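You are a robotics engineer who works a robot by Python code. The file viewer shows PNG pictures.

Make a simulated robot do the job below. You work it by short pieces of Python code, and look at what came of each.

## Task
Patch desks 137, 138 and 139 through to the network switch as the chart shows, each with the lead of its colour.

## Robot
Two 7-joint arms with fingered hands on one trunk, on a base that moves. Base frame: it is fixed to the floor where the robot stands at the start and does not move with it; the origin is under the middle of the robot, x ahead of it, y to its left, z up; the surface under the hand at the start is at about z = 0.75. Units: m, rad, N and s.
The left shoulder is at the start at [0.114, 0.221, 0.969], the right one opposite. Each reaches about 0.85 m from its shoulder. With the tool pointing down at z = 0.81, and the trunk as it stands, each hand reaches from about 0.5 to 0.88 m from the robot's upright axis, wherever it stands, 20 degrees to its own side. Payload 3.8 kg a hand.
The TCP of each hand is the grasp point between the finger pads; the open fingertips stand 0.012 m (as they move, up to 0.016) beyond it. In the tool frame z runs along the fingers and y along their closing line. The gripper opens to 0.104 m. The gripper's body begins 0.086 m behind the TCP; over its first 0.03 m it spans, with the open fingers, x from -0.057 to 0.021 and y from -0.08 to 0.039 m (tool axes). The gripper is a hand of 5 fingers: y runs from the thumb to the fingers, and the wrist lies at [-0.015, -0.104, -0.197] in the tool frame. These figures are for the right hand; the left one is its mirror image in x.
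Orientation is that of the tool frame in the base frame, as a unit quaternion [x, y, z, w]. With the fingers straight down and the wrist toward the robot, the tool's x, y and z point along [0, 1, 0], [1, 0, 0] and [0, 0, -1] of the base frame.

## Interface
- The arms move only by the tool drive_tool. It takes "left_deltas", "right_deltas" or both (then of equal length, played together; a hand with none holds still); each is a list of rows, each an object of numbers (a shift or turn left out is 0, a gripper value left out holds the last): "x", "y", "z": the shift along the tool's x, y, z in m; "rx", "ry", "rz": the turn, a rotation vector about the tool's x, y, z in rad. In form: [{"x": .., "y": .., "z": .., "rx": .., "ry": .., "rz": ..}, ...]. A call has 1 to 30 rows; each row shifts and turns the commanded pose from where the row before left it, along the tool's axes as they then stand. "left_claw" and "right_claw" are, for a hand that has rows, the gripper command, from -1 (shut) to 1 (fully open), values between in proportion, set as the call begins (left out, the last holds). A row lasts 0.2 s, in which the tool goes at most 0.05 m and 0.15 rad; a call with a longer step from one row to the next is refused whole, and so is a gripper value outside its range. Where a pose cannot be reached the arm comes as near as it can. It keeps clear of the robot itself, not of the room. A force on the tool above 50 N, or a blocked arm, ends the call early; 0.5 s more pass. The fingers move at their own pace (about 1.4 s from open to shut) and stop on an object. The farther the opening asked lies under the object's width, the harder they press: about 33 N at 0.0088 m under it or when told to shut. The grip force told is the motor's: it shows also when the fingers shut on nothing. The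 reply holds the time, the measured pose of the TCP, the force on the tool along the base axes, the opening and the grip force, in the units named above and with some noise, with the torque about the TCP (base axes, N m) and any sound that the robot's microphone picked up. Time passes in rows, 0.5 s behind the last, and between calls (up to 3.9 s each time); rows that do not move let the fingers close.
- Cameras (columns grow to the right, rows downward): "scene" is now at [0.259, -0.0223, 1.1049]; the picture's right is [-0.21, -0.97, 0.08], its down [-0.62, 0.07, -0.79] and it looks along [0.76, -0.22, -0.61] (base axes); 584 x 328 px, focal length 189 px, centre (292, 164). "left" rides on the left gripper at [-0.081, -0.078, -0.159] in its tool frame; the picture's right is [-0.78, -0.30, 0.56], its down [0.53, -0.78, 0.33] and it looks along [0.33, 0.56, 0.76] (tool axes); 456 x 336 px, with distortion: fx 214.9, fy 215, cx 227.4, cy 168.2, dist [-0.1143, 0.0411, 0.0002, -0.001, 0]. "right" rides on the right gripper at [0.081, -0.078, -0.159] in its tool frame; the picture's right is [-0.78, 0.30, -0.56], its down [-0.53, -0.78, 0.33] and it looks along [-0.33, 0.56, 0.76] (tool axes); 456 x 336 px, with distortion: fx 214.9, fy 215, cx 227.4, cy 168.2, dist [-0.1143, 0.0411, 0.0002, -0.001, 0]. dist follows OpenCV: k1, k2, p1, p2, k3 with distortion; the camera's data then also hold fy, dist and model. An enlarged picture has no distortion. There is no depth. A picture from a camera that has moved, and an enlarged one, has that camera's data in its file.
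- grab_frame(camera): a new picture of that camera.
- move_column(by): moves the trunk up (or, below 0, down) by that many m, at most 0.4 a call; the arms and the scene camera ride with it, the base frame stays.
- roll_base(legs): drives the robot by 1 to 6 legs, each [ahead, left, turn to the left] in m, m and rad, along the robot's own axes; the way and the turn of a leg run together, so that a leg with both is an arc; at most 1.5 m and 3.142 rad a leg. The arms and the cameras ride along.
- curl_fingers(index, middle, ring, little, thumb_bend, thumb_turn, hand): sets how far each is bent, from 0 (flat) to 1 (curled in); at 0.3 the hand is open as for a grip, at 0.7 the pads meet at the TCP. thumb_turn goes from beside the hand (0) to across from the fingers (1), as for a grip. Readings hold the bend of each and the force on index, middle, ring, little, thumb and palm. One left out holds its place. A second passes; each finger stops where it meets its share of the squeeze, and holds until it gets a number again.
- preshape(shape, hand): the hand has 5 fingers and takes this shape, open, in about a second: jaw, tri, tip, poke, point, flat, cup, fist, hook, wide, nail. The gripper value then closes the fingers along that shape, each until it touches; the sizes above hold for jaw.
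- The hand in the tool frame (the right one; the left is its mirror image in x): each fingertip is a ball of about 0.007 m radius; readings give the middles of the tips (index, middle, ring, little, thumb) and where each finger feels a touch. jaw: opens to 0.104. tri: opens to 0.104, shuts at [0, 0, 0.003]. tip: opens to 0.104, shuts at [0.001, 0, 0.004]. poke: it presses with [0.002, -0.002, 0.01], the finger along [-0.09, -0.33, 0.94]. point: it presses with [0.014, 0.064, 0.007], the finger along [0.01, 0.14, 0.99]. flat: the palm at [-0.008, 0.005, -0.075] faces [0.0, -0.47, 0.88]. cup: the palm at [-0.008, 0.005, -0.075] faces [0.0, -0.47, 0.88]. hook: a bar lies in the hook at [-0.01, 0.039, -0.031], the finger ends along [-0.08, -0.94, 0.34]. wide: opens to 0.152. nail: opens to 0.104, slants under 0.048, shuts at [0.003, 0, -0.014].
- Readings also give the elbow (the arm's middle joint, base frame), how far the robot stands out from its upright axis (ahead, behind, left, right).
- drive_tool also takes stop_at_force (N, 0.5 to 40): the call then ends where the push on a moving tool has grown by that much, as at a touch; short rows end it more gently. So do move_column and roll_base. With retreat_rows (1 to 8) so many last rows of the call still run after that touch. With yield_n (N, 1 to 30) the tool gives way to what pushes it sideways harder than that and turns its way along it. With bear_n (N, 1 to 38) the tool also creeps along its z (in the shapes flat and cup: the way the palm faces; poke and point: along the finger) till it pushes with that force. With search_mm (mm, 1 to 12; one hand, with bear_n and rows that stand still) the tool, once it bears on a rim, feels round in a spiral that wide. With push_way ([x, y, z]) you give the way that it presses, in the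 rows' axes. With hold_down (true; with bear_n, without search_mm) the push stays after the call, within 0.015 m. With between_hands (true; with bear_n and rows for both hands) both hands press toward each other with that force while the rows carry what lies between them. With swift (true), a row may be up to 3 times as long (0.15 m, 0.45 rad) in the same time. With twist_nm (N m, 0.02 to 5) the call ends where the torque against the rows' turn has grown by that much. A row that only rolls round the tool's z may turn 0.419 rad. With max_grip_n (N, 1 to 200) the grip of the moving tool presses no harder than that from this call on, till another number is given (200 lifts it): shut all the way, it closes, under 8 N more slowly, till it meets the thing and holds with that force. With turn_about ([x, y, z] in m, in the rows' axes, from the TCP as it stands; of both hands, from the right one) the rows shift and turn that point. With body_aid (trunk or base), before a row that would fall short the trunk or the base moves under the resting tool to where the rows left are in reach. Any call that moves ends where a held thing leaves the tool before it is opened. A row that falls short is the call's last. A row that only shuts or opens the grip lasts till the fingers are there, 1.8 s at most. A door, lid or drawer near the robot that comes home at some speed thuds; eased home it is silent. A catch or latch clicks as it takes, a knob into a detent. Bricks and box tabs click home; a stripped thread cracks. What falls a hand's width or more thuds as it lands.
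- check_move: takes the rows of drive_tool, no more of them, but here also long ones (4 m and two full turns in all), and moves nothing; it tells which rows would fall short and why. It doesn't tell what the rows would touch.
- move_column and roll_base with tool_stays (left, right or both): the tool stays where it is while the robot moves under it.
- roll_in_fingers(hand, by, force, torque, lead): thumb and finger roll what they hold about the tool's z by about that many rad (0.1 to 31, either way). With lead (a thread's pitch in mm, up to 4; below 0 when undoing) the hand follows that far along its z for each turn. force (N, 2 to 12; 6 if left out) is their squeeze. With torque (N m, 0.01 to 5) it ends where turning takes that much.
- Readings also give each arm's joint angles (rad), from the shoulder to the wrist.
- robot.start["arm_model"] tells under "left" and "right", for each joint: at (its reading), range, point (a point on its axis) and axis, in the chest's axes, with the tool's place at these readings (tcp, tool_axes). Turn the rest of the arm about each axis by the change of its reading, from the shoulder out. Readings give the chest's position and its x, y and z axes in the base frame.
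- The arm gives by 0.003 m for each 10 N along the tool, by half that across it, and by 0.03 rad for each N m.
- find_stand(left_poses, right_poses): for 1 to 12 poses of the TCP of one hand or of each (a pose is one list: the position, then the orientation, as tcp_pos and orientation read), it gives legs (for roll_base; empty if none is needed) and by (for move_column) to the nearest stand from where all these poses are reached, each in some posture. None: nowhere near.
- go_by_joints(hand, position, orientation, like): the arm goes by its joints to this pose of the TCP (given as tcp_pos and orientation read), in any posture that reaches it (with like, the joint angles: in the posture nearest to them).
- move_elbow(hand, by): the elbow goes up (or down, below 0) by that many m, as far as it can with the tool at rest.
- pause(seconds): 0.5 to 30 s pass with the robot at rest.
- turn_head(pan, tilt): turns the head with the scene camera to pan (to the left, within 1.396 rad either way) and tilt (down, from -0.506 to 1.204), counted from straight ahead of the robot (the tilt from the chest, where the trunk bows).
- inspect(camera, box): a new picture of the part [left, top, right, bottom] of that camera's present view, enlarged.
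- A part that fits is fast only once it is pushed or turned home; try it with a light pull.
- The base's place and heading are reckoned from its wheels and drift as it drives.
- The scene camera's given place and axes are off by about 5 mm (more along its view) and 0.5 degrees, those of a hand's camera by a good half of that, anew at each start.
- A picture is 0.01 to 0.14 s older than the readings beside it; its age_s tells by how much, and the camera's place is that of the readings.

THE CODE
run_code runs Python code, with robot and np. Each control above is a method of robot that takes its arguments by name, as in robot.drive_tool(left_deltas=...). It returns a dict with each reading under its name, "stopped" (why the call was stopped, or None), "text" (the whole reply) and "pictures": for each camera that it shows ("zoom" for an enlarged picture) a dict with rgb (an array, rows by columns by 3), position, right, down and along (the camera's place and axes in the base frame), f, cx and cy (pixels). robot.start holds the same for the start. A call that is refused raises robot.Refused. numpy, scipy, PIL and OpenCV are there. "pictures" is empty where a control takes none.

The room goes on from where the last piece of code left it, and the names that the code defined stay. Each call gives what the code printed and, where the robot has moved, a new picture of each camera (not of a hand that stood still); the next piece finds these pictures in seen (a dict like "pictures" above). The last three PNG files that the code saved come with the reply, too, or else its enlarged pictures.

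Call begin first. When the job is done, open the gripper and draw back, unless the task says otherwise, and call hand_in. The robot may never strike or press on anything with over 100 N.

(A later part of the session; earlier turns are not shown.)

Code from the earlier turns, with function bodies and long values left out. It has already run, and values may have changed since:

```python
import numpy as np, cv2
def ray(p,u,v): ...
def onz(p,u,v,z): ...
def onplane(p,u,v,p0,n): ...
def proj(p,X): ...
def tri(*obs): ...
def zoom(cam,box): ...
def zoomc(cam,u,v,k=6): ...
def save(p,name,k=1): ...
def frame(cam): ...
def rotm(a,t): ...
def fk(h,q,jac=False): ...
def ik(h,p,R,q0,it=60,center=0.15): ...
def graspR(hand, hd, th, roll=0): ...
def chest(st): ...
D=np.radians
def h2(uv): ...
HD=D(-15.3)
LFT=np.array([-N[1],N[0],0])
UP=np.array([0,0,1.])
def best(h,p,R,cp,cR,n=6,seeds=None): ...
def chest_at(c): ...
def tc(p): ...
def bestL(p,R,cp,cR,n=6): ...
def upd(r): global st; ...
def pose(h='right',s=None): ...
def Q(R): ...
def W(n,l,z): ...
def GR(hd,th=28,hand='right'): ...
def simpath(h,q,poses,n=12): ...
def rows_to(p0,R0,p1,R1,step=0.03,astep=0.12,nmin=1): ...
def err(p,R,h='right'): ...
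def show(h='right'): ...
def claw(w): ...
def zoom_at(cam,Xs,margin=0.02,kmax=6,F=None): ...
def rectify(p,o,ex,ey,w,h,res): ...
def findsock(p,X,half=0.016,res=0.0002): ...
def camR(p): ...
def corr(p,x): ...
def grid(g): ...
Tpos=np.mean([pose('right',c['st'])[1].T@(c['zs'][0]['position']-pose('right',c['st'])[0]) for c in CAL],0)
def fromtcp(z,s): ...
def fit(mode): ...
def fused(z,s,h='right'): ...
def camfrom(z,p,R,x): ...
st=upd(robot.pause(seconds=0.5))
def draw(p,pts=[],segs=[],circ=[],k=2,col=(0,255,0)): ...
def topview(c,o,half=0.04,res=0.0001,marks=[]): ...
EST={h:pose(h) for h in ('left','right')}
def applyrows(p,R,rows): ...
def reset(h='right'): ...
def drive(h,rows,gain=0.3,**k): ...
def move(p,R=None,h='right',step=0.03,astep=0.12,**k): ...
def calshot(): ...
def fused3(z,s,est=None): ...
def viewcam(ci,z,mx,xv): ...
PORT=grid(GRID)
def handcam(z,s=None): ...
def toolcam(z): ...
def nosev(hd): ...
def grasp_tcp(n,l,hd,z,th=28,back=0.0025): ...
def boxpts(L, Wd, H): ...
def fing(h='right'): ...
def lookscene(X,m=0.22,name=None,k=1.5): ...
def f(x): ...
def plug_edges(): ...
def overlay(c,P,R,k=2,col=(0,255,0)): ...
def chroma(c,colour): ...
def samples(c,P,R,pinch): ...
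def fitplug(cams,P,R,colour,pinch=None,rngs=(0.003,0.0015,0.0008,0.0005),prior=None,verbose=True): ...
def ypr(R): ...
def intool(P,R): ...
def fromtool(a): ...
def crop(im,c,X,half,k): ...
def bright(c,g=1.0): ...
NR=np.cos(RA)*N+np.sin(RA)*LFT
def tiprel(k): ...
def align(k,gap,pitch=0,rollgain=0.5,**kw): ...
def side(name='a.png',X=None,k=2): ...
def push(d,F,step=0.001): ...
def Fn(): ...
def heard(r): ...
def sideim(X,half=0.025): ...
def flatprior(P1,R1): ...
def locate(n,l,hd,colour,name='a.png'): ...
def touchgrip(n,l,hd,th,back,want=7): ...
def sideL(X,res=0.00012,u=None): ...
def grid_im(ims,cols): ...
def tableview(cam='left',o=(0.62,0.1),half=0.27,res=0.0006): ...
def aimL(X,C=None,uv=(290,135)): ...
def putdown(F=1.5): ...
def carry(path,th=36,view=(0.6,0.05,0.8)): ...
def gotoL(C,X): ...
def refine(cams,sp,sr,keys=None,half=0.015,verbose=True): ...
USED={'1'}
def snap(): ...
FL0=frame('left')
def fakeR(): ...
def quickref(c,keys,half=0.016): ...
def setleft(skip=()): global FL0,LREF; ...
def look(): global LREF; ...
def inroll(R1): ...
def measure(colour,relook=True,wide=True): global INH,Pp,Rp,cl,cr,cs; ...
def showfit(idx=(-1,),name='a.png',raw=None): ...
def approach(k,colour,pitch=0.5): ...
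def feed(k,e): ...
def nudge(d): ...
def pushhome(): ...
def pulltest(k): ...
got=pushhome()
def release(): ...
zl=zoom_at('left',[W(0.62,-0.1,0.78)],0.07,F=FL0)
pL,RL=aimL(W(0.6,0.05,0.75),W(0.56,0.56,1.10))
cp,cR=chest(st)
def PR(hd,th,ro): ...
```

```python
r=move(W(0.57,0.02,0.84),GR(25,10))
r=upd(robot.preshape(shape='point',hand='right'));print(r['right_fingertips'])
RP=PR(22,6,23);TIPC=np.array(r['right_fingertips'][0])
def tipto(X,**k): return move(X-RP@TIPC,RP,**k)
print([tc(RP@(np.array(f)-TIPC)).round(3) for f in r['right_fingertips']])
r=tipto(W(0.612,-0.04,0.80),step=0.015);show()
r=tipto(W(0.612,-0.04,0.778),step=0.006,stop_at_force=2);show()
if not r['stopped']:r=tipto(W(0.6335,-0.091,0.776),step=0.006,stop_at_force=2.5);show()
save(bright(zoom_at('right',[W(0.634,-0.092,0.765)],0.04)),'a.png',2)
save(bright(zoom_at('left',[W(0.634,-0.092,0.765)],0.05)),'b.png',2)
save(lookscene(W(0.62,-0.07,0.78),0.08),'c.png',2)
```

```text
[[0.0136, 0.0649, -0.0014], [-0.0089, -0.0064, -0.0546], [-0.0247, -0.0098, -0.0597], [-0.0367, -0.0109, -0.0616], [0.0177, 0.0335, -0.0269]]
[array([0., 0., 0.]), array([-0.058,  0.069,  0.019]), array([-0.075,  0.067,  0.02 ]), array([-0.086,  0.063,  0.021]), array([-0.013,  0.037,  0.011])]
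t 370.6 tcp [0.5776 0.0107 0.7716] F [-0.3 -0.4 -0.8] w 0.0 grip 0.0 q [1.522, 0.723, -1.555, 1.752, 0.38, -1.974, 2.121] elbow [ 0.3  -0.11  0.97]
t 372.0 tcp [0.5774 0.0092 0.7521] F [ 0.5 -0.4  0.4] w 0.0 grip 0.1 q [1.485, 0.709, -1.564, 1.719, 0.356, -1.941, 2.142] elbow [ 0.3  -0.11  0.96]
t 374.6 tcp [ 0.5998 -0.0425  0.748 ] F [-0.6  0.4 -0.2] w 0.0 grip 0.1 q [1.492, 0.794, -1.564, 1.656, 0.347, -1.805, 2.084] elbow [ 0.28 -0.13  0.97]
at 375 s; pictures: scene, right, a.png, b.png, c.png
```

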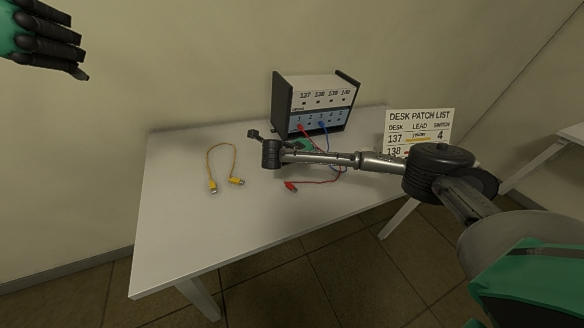

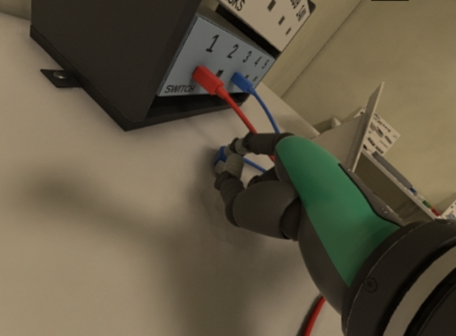

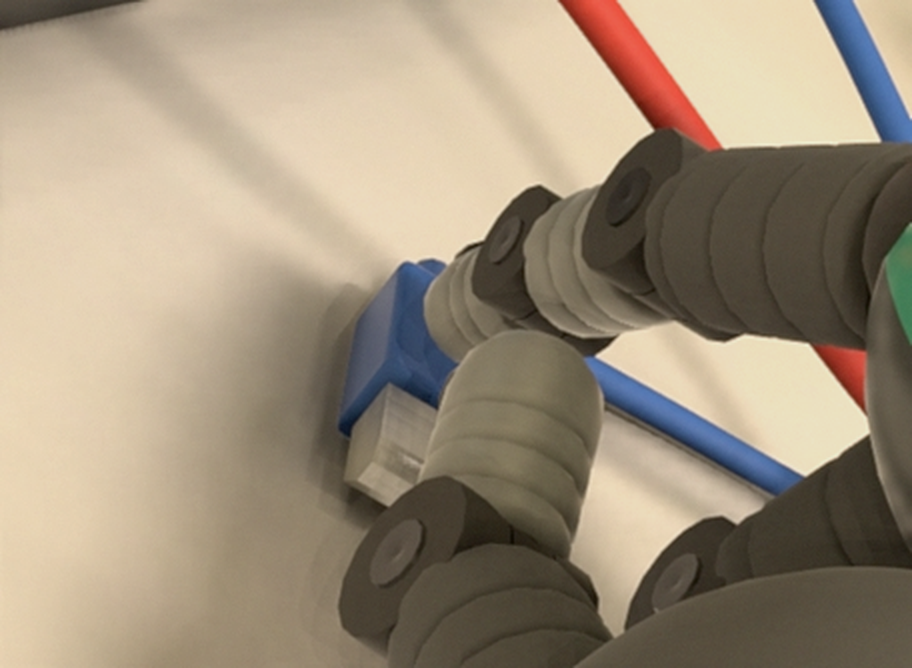

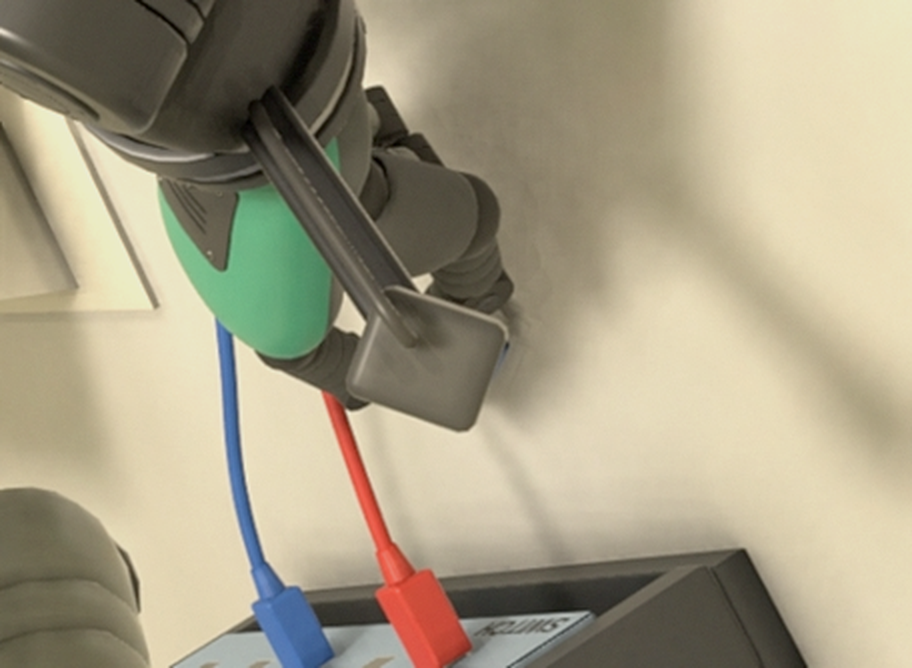

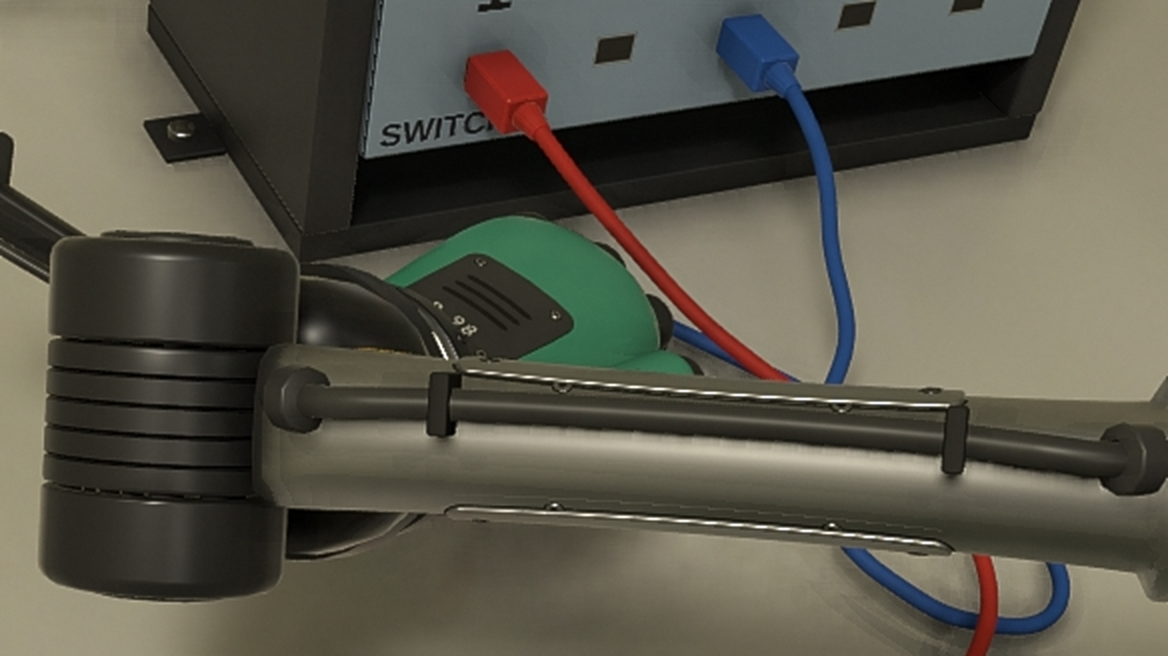

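```python
r=move(EST['right'][0]-UP*0.011,step=0.002,stop_at_force=1.5);show();fing()
tipz=tc(pose()[0]+pose()[1]@np.array(st['right_fingertips'][0]));print(tipz)
ims=[bright(zoom_at('right',[W(0.634,-0.092,0.765)],0.04))['rgb']]
if r['stopped'] and st['right_finger forces'][0]>0.3:
    p0,R0=EST['right'];pw=[float(x) for x in R0.T@-UP]
    r=drive('right',[{}]*2+rows_to(p0,R0,p0+0.04*nosev(112),R0,0.004),bear_n=2,push_way=pw);show();fing()
    ims.append(bright(zoom_at('right',[pose()[0]+RP@TIPC],0.04))['rgb'])
save(grid_im(ims,2),'a.png',1.4)
```

```text
STOPPED: stopped in row 6 (right hand): the force on the tool changed by as much as was asked; the commanded pose now lies on the row's line, as far along as the tool got
t 376.4 tcp [ 0.599  -0.0413  0.7415] F [0.6 0.4 2.2] w 0.0 grip 0.1 q [1.478, 0.787, -1.566, 1.646, 0.335, -1.799, 2.093] elbow [ 0.28 -0.12  0.96]
tips [0.0133, 0.064, -0.0002] [0.0181, 0.0309, -0.0271] touch [[0.0135, 0.0609, 0.0045], None, None, None, None] ff [1.9, 0.0, 0.0, 0.0, 0.0, 0.0]
[ 0.6332 -0.0903  0.768 ]
t 379.5 tcp [ 0.5842 -0.0047  0.7351] F [ 0.2 -0.3 -0.3] w 0.0 grip 0.2 q [1.449, 0.724, -1.555, 1.679, 0.325, -1.887, 2.135] elbow [ 0.29 -0.11  0.95]
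tips [0.0147, 0.0615, -0.0006] [0.0181, 0.0309, -0.0271] touch None ff [0.1, 0.1, 0.0, 0.0, 0.0, 0.1]
at 379 s; pictures: scene, right, a.png
```

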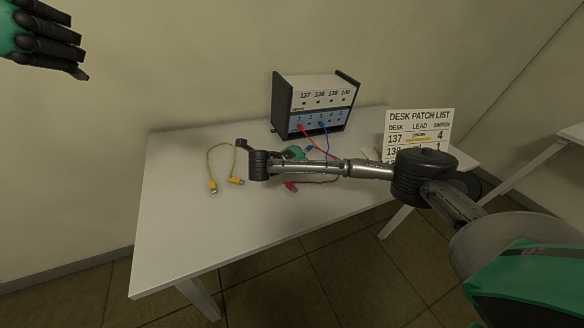

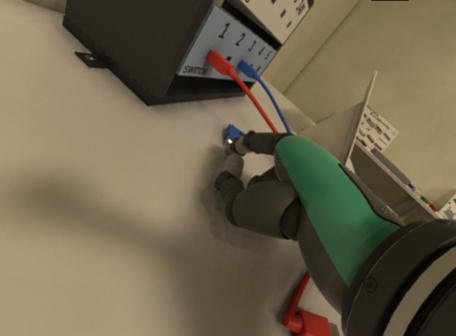

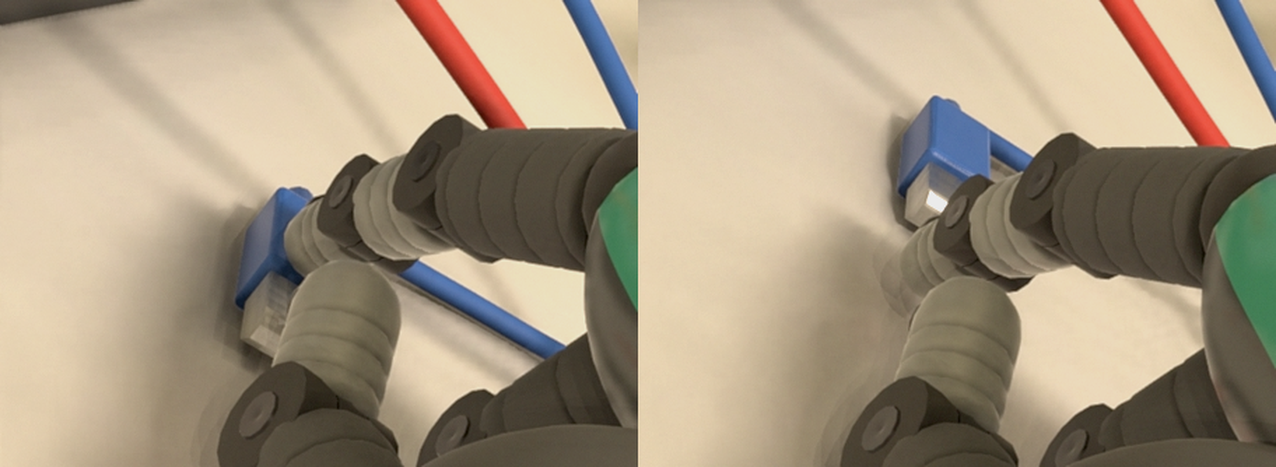

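```python
print(r['text'][-250:])
reset();r=move(EST['right'][0]+UP*0.03+LFT*0.01,step=0.008);show()
upd(robot.pause(seconds=0.5))
X=W(0.637,-0.099,0.7555);c=handcam(zoom_at('right',[X],0.04))
P_,R_=fitplug([c],X,rotm([0,0,1],HD+D(115)),'blue',rngs=(0.006,0.004,0.003,0.0015,0.0012),prior=flatprior);print(tc(P_),ypr(R_))
save(overlay(bright(c),P_,R_),'a.png')
save(lookscene(W(0.6,-0.09,0.78),0.12),'c.png',2)
```

```text
2]
robot x, y, heading: [0.0535, 0.2789, -0.26]
stands out: [0.648, 0.331, 0.46, 0.459]
chest position: [0.1027, 0.2628, 1.0545]
chest axes: [[0.9301, -0.2518, -0.2675], [0.2613, 0.9652, 0.0], [0.2582, -0.0699, 0.9636]]
head pan, tilt: [-0.45, 0.501]
t 380.6 tcp [0.5835 0.0045 0.7665] F [-0.2  0.3  0.5] w 0.0 grip 0.0 q [1.482, 0.721, -1.518, 1.719, 0.344, -1.946, 2.093] elbow [ 0.29 -0.11  0.96]
  fit n [47] med px 0.18
[ 0.6374 -0.0997  0.7555] [116.409    0.0014  -0.0003]
at 381 s; pictures: scene, right, a.png, c.png
```

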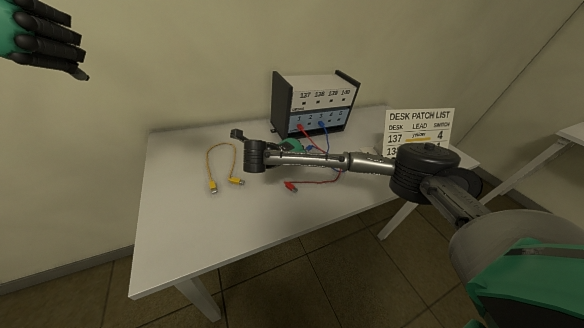

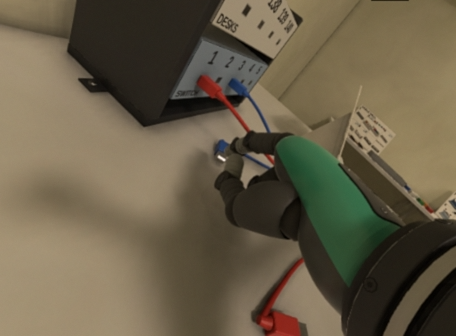

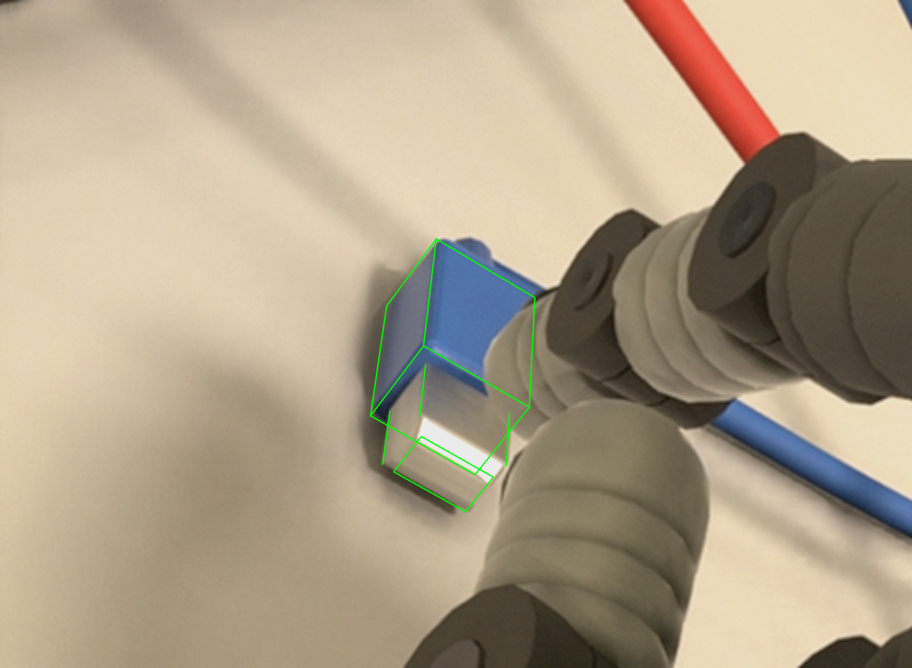

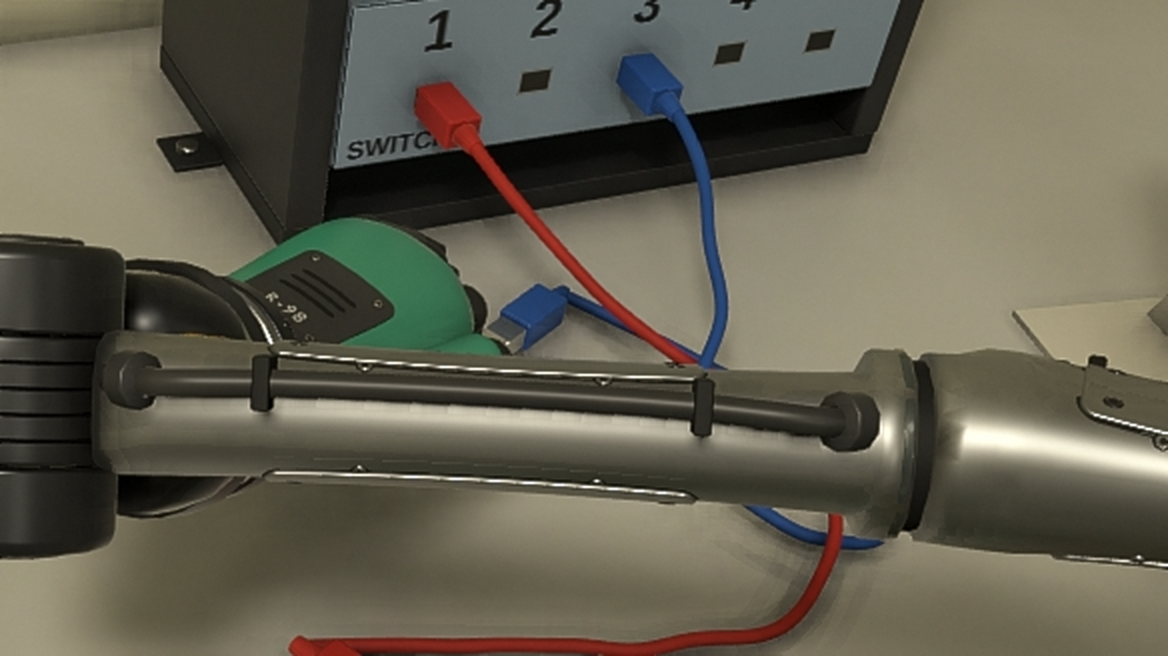

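```python
TIPC=np.array(st['right_fingertips'][0]);RP=PR(22,6,23)
r=tipto(W(0.625,-0.075,0.777),step=0.008);show()
r=tipto(W(0.6452,-0.1155,0.775),step=0.005,stop_at_force=2.5);show();fing()
ims=[bright(zoom_at('right',[W(0.64,-0.105,0.775)],0.05))['rgb']]
if not r['stopped']:
    r=move(EST['right'][0]-UP*0.014,step=0.002,stop_at_force=1.5);show();fing()
    print(tc(pose()[0]+pose()[1]@np.array(st['right_fingertips'][0])))
    ims.append(bright(zoom_at('right',[W(0.64,-0.105,0.775)],0.05))['rgb'])
    r=move(EST['right'][0]+0.02*nosev(114),step=0.002);show();fing()
    ims.append(bright(zoom_at('right',[pose()[0]+RP@TIPC+0.01*UP],0.05))['rgb'])
save(grid_im(ims,3),'a.png')
```

```text
t 382.5 tcp [ 0.59   -0.0287  0.7527] F [ 0.2 -0.   0. ] w 0.0 grip 0.1 q [1.457, 0.784, -1.517, 1.693, 0.321, -1.857, 2.075] elbow [ 0.28 -0.12  0.96]
t 385.0 tcp [ 0.6107 -0.0678  0.7499] F [-0.3  1.2 -0.7] w 0.0961 grip 0.0 q [1.477, 0.824, -1.529, 1.609, 0.33, -1.747, 2.039] elbow [ 0.27 -0.13  0.97]
tips [0.0138, 0.0622, 0.0003] [0.0181, 0.0309, -0.0271] touch None ff [0.1, 0.1, 0.0, 0.0, 0.1, 0.1]
STOPPED: stopped in row 7 (right hand): the force on the tool changed by as much as was asked; the commanded pose now lies on the row's line, as far along as the tool got
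t 386.8 tcp [ 0.6116 -0.0699  0.7423] F [ 0.6 -0.3  0. ] w 0.0 grip 0.1 q [1.463, 0.815, -1.529, 1.592, 0.319, -1.735, 2.044] elbow [ 0.28 -0.13  0.96]
tips [0.0134, 0.0637, 0.0] [0.0181, 0.0309, -0.0271] touch [[0.013, 0.0595, 0.0051], None, None, None, None] ff [0.7, 0.0, 0.0, 0.0, 0.0, 0.1]
[ 0.6455 -0.1189  0.7684]
t 389.2 tcp [ 0.6036 -0.0518  0.7428] F [ 0.1 -0.3  0.5] w 0.0 grip 0.0 q [1.452, 0.796, -1.522, 1.627, 0.314, -1.787, 2.063] elbow [ 0.28 -0.12  0.96]
tips [0.0139, 0.0625, 0.0005] [0.0181, 0.0309, -0.0271] touch [[0.0144, 0.0602, 0.0052], None, None, None, None] ff [1.4, 0.1, 0.0, 0.0, 0.0, 0.1]
at 389 s; pictures: scene, right, a.png
```

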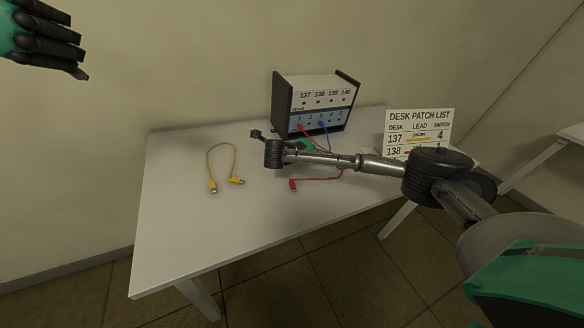

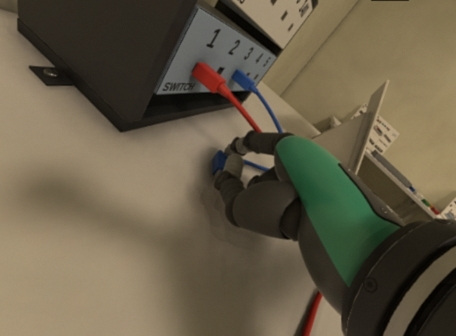

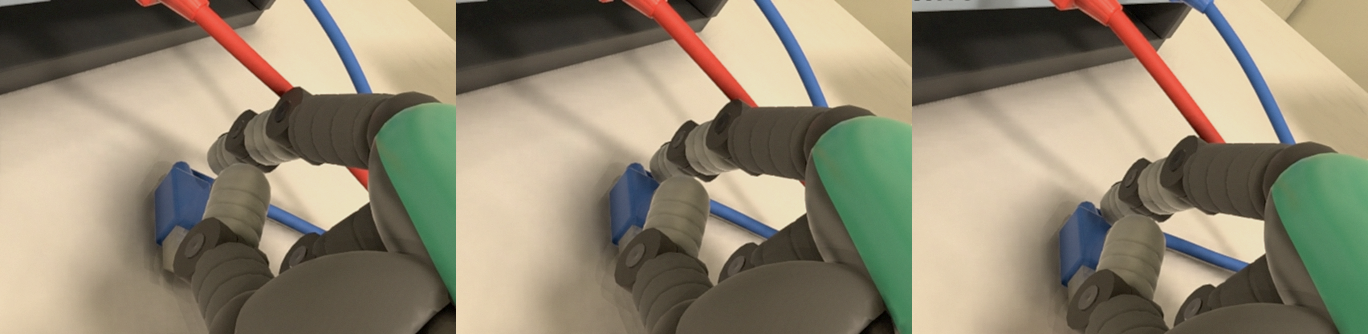

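```python
ims=[]
for i in range(3):
    r=move(EST['right'][0]+0.025*nosev(108)-UP*0.0004,step=0.003);show();fing()
    ims.append(bright(zoom_at('right',[pose()[0]+RP@TIPC+0.01*UP],0.05))['rgb'])
    if st['right_finger forces'][0]>5 or abs(st['right_joint angles'][5])>2.0:break
save(grid_im(ims,3),'a.png')
r=move(EST['right'][0]+UP*0.04,step=0.008);show()
r=move(W(0.56,0.06,0.90),GR(60,20));upd(robot.preshape(shape='tip',hand='right'));r=drive('right',[{}]*4,claw=claw(0.03));show()
save(lookscene(W(0.58,-0.03,0.78),0.18),'b.png',2);save(tableview('left',(0.58,0.03),0.25),'c.png')
```

```text
t 391.4 tcp [ 0.5949 -0.0274  0.7437] F [ 0.1 -1.1  1.3] w 0.0 grip 0.2 q [1.44, 0.756, -1.515, 1.651, 0.307, -1.847, 2.084] elbow [ 0.28 -0.12  0.95]
tips [0.0139, 0.0625, 0.0005] [0.0181, 0.0309, -0.0271] touch [[0.0133, 0.0601, 0.0052], None, None, None, None] ff [1.6, 0.0, 0.1, 0.0, 0.0, 0.0]
t 393.6 tcp [ 0.5888 -0.0041  0.7434] F [-0.5 -2.1  1.8] w 0.0965 grip 0.1 q [1.428, 0.712, -1.508, 1.665, 0.302, -1.902, 2.103] elbow [ 0.29 -0.11  0.95]
tips [0.014, 0.062, 0.0007] [0.0181, 0.0309, -0.0271] touch [[0.0126, 0.0597, 0.0057], None, None, None, None] ff [2.1, 0.0, 0.0, 0.1, 0.0, 0.1]
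t 395.8 tcp [0.5799 0.0204 0.7431] F [ 0.5 -1.1  2.7] w 0.0965 grip 0.2 q [1.429, 0.661, -1.524, 1.674, 0.309, -1.955, 2.136] elbow [ 0.29 -0.1   0.95]
tips [0.0145, 0.0629, -0.0018] [0.0181, 0.0309, -0.0271] touch [[0.0126, 0.0604, 0.0033], None, None, None, None] ff [3.0, 0.1, 0.0, 0.0, 0.0, 0.0]
t 397.7 tcp [0.5803 0.0191 0.7813] F [ 0.4 -0.5  0.1] w 0.0 grip 0.1 q [1.492, 0.691, -1.494, 1.738, 0.354, -2.009, 2.087] elbow [ 0.3  -0.1   0.97]
t 402.8 tcp [0.5591 0.0602 0.8986] F [ 0.7 -0.6  0. ] w 0.0277 grip 0.1 q [1.574, 1.157, -1.162, 2.096, 0.946, -1.367, 1.557] elbow [ 0.21 -0.19  1.02]
at 403 s; pictures: scene, right, a.png, b.png, c.png
```

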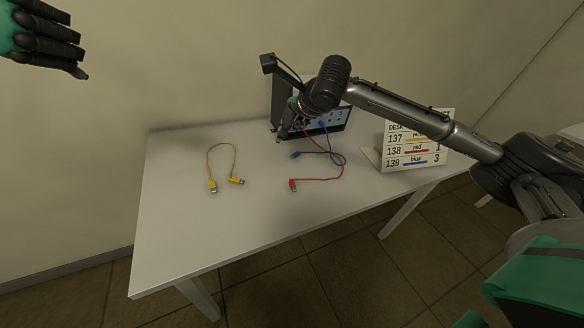

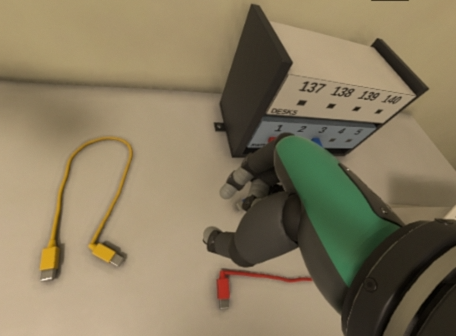

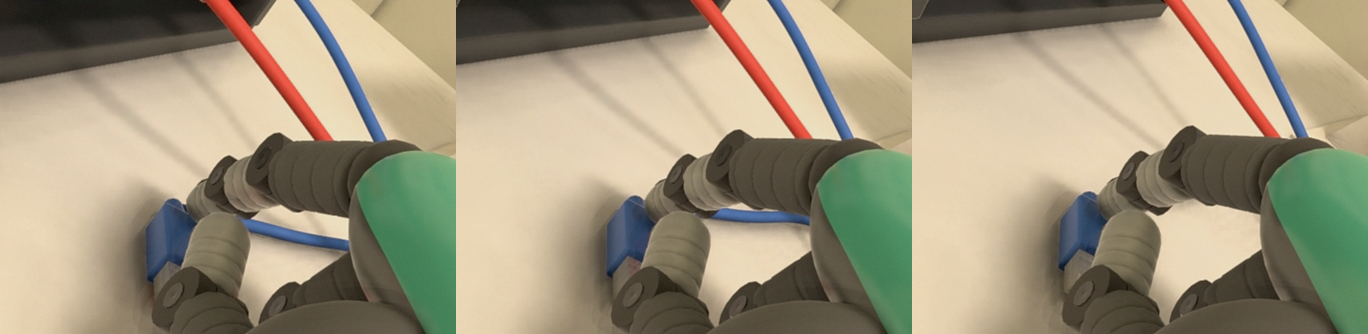

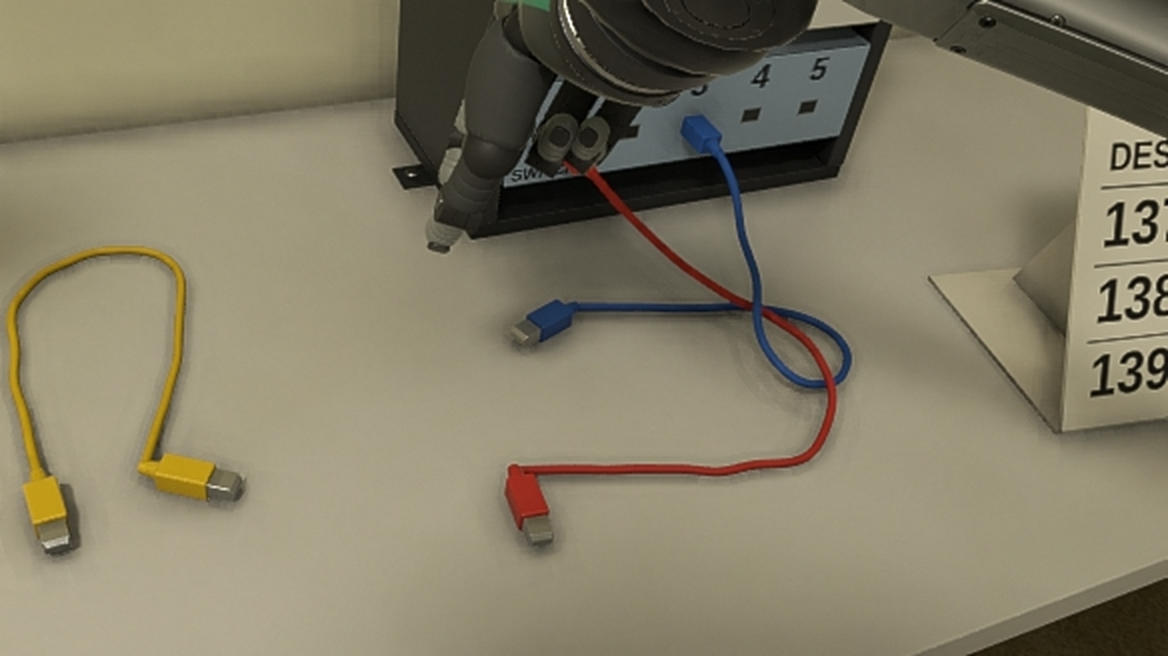

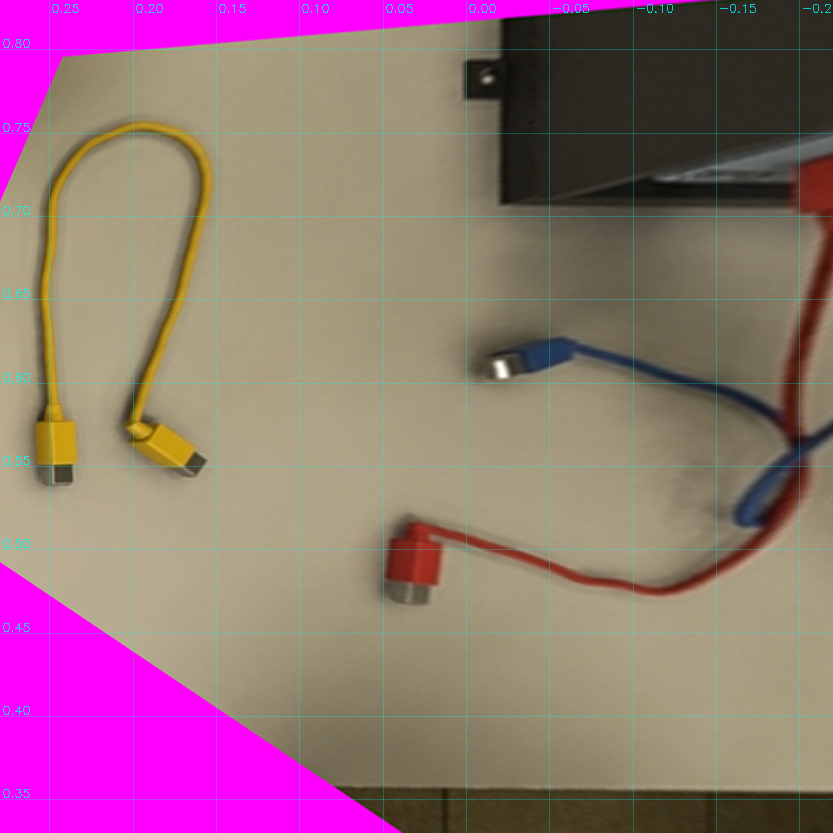

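```python
p,R=grasp_tcp(0.612,-0.032,112,0.80,th=-25,back=0)
r=move(p+W(-0.02,0.03,0.02),R);r=move(p,R,step=0.01);show()
n,l,hd=locate(0.612,-0.032,112,'blue','a.png')
save(lookscene(W(0.6,-0.05,0.79),0.12),'c.png',2)
```

```text
t 406.6 tcp [ 0.6111 -0.0301  0.8031] F [ 0.1  0.1 -0.6] w 0.0277 grip 0.1 q [1.552, 1.124, -1.377, 1.817, 0.817, -1.044, 0.333] elbow [ 0.22 -0.19  1.  ]
  fit n [73] med px 0.34
  located [ 0.617  -0.0351  0.756 ] [109.   0.   0.]
at 407 s; pictures: scene, right, a.png, c.png
```

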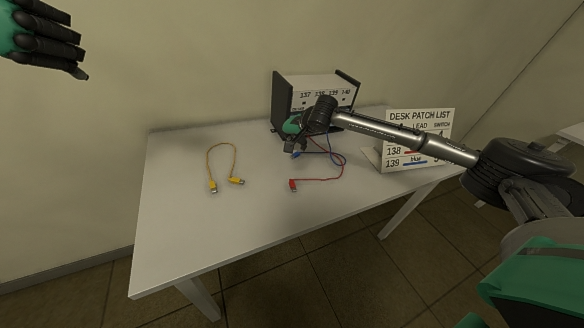

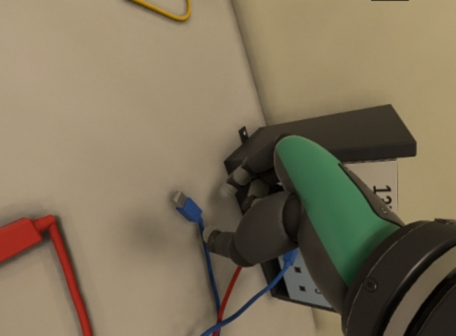

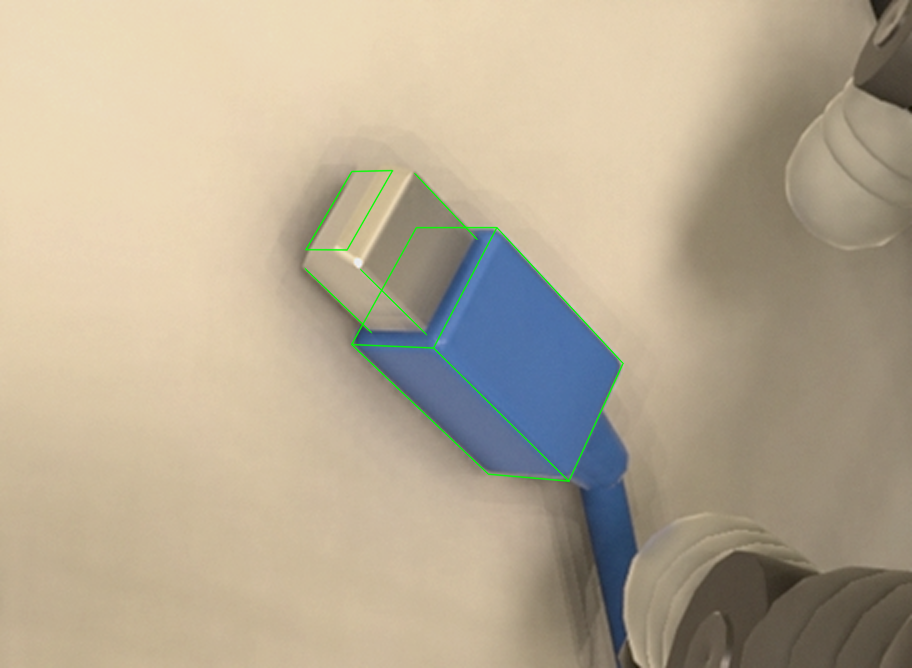

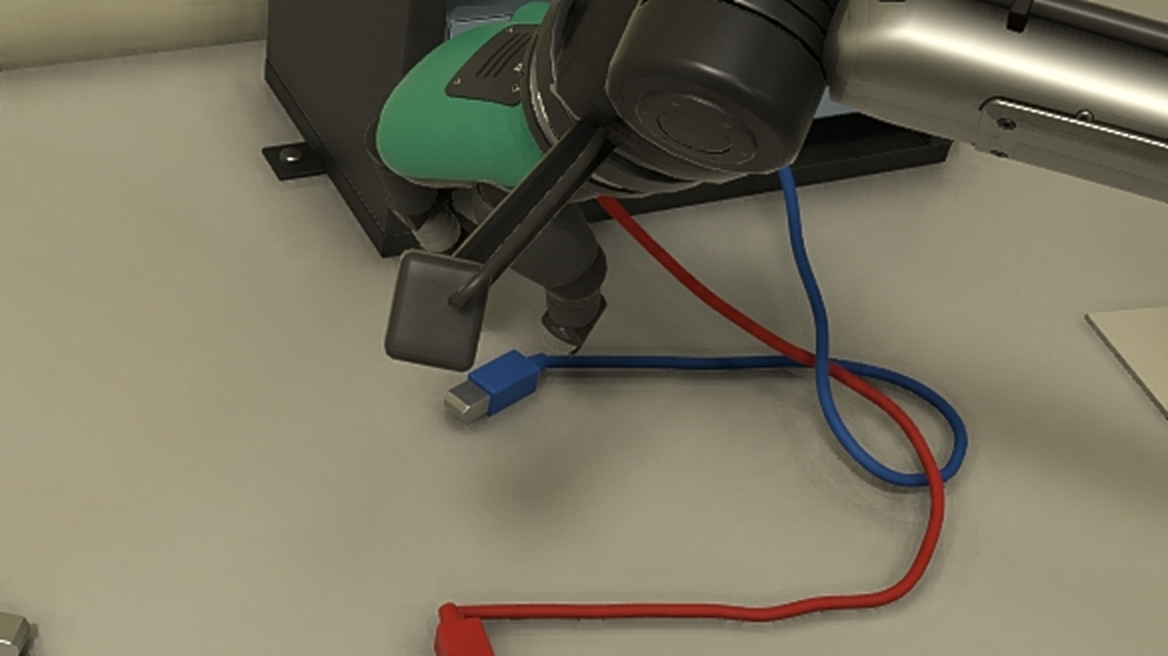

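```python
ok=touchgrip(n,l,hd,-25,0.001,want=7);print(ok)
ims=[]
if ok:
    r=move(EST['right'][0]+UP*0.015+LFT*0.005,step=0.005);fing()
    for n,l,zz,hd in [(0.60,0.03,0.79,100),(0.57,0.08,0.80,90),(0.54,0.11,0.815,80)]:
        r=move(W(n,l,zz),GR(hd,-25),step=0.005,astep=0.05,stop_at_force=3);show();fing()
        ims.append(lookscene(W(0.58,-0.05,0.79),0.14)['rgb'])
        if r['stopped']:break
    save(grid_im(ims,2),'a.png')
```

```text
STOPPED: stopped in row 6 (right hand): the force on the tool changed by as much as was asked; the commanded pose now lies on the row's line, as far along as the tool got
t 411.2 tcp [ 0.6172 -0.0352  0.7625] F [-0.8  0.5  1.1] w 0.0271 grip 0.2 q [1.513, 1.08, -1.433, 1.749, 0.73, -0.998, 0.431] elbow [ 0.22 -0.18  0.99]
   touch [[0.0031, 0.0234, 0.0129], None, None, None, [0.0028, -0.0274, 0.0125]]
t 413.3 tcp [ 0.6168 -0.035   0.7625] F [-0.1 -0.3 -0.2] w 0.0123 grip 7.1 q [1.511, 1.08, -1.433, 1.752, 0.728, -1.0, 0.433] elbow [ 0.22 -0.18  0.99]
tips [0.0006, 0.0117, 0.0047] [0.0008, -0.0125, 0.0028] touch [[0.0013, 0.007, 0.0037], None, None, None, [0.0003, -0.0086, 0.0029]] ff [6.3, 0.1, 0.1, 0.1, 6.2, 0.0]
True
tips [0.0006, 0.0117, 0.0047] [0.0008, -0.0125, 0.0028] touch [[0.0006, 0.0072, 0.0041], None, None, None, [0.0002, -0.0087, 0.0029]] ff [6.1, 0.0, 0.0, 0.0, 6.2, 0.0]
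t 417.6 tcp [0.6004 0.0296 0.7911] F [ 1.  -0.9 -0.1] w 0.0123 grip 7.0 q [1.536, 0.934, -1.396, 1.841, 0.637, -1.323, 0.679] elbow [ 0.26 -0.16  0.99]
tips [0.0006, 0.0117, 0.0047] [0.0008, -0.0125, 0.0028] touch [[0.0011, 0.007, 0.0042], None, None, None, [-0.0006, -0.0081, 0.0032]] ff [6.2, 0.0, 0.0, 0.0, 6.1, 0.0]
t 420.5 tcp [0.5723 0.0798 0.8004] F [ 0.5 -0.4 -0.7] w 0.0124 grip 7.0 q [1.553, 0.791, -1.407, 1.888, 0.6, -1.6, 0.916] elbow [ 0.28 -0.13  0.98]
tips [0.0006, 0.0117, 0.0047] [0.0013, -0.0129, 0.0032] touch [[0.0013, 0.007, 0.0047], None, None, None, [0.0011, -0.0084, 0.0031]] ff [6.2, 0.0, 0.1, 0.0, 6.4, 0.0]
t 422.9 tcp [0.5396 0.1113 0.8147] F [-1.3 -0.2 -0.6] w 0.0122 grip 7.1 q [1.581, 0.675, -1.408, 1.913, 0.627, -1.848, 1.115] elbow [ 0.3  -0.1   0.98]
tips [0.0006, 0.0117, 0.0047] [0.0, -0.0141, 0.0026] touch [[0.0008, 0.0063, 0.0033], None, None, None, [-0.0001, -0.0081, 0.0021]] ff [6.2, 0.1, 0.1, 0.0, 6.3, 0.1]
at 423 s; pictures: scene, right, a.png
```

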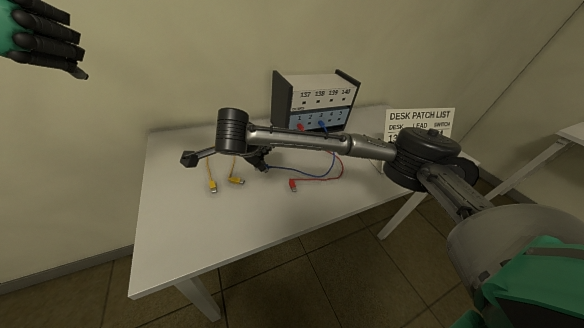

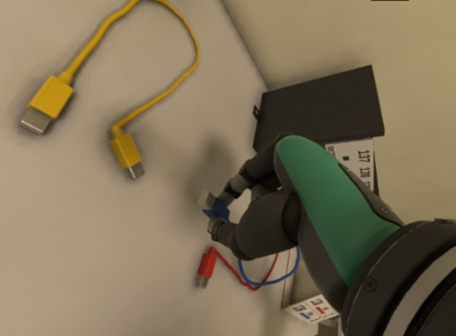

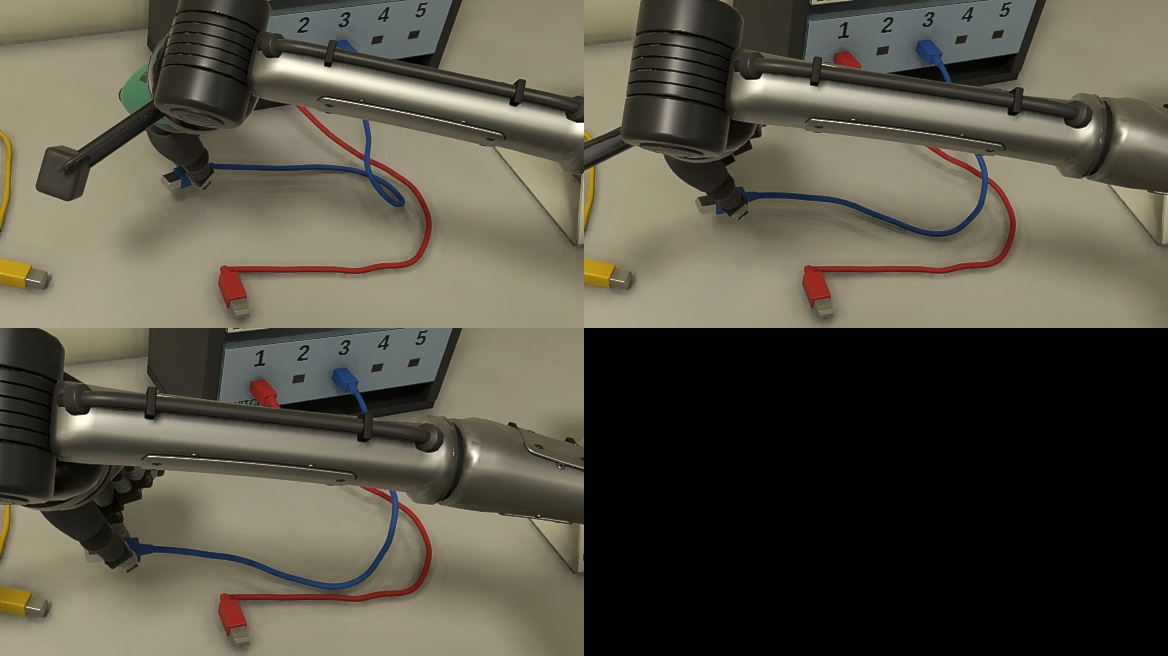

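```python
ims=[]
for n,l,zz,hd in [(0.48,0.07,0.83,100),(0.42,0.0,0.81,115),(0.412,-0.02,0.78,118)]:
    r=move(W(n,l,zz),GR(hd,-25),step=0.012,astep=0.08);show();fing()
    if r['stopped']:break
save(tableview('left',(0.55,0.0),0.25),'c.png')
if not r['stopped']:
    putdown()
    r=move(W(0.48,0.05,0.90),GR(140,10));show()
save(lookscene(W(0.55,-0.03,0.78),0.2),'b.png',2)
```

```text
t 424.8 tcp [0.4806 0.0709 0.8318] F [ 0.5  0.7 -0.6] w 0.0122 grip 6.9 q [1.553, 1.056, -1.367, 2.316, 0.67, -1.625, 0.874] elbow [ 0.23 -0.18  1.  ]
tips [0.0006, 0.0117, 0.0047] [-0.0004, -0.0129, 0.0012] touch [[0.0021, 0.0071, 0.0044], None, None, None, [-0.0001, -0.0084, 0.0026]] ff [6.2, 0.0, 0.0, 0.0, 6.2, 0.0]
t 426.6 tcp [0.4365 0.0177 0.8129] F [-0.2 -0.4 -0.5] w 0.011 grip 7.3 q [1.471, 1.456, -1.367, 2.512, 0.675, -1.272, 0.682] elbow [ 0.13 -0.23  1.02]
tips [0.0006, 0.0117, 0.0047] [0.0012, -0.0137, 0.0024] touch [[0.0006, 0.0074, 0.004], None, None, None, [0.0012, -0.0077, 0.003]] ff [6.0, 0.0, 0.0, 0.0, 6.0, 0.0]
t 427.1 tcp [0.436  0.0128 0.8114] F [-0.7 -0.1  0. ] w 0.011 grip 7.1 q [1.463, 1.48, -1.372, 2.512, 0.67, -1.239, 0.667] elbow [ 0.12 -0.23  1.03]
tips [0.0006, 0.0117, 0.0047] [0.0012, -0.0137, 0.0024] touch [[0.0015, 0.0063, 0.0038], None, None, None, [0.0015, -0.008, 0.0028]] ff [6.0, 0.0, 0.0, 0.0, 6.1, 0.1]
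STOPPED: stopped in row 27 (right hand): the force on the tool changed by as much as was asked; the commanded pose now lies on the row's line, as far along as the tool got
t 432.9 tcp [0.4365 0.0137 0.7638] F [ 0.1  0.  -0.6] w 0.011 grip 7.2 q [1.351, 1.445, -1.44, 2.464, 0.49, -1.176, 0.744] elbow [ 0.13 -0.22  1.02]
tips [0.0006, 0.0117, 0.0047] [0.0004, -0.0125, 0.0025] touch [[0.0012, 0.0065, 0.0043], None, None, None, [-0.0005, -0.0082, 0.003]] ff [6.5, 0.1, 0.0, 0.0, 6.6, 0.0]
t 434.9 tcp [0.4366 0.0136 0.7635] F [0.  0.2 0.6] w 0.0294 grip 0.1 q [1.351, 1.443, -1.442, 2.464, 0.489, -1.175, 0.744] elbow [ 0.13 -0.22  1.02]
t 436.3 tcp [0.4348 0.0111 0.7969] F [ 0.5  0.1 -0.4] w 0.0293 grip 0.0 q [1.405, 1.475, -1.372, 2.501, 0.614, -1.216, 0.686] elbow [ 0.12 -0.23  1.03]
t 438.2 tcp [0.4809 0.0486 0.9001] F [-0.2 -0.4  0.2] w 0.0293 grip 0.0 q [1.573, 1.323, -1.124, 1.92, 1.904, -1.187, -0.265] elbow [ 0.16 -0.22  1.03]
at 438 s; pictures: scene, right, c.png, b.png
```

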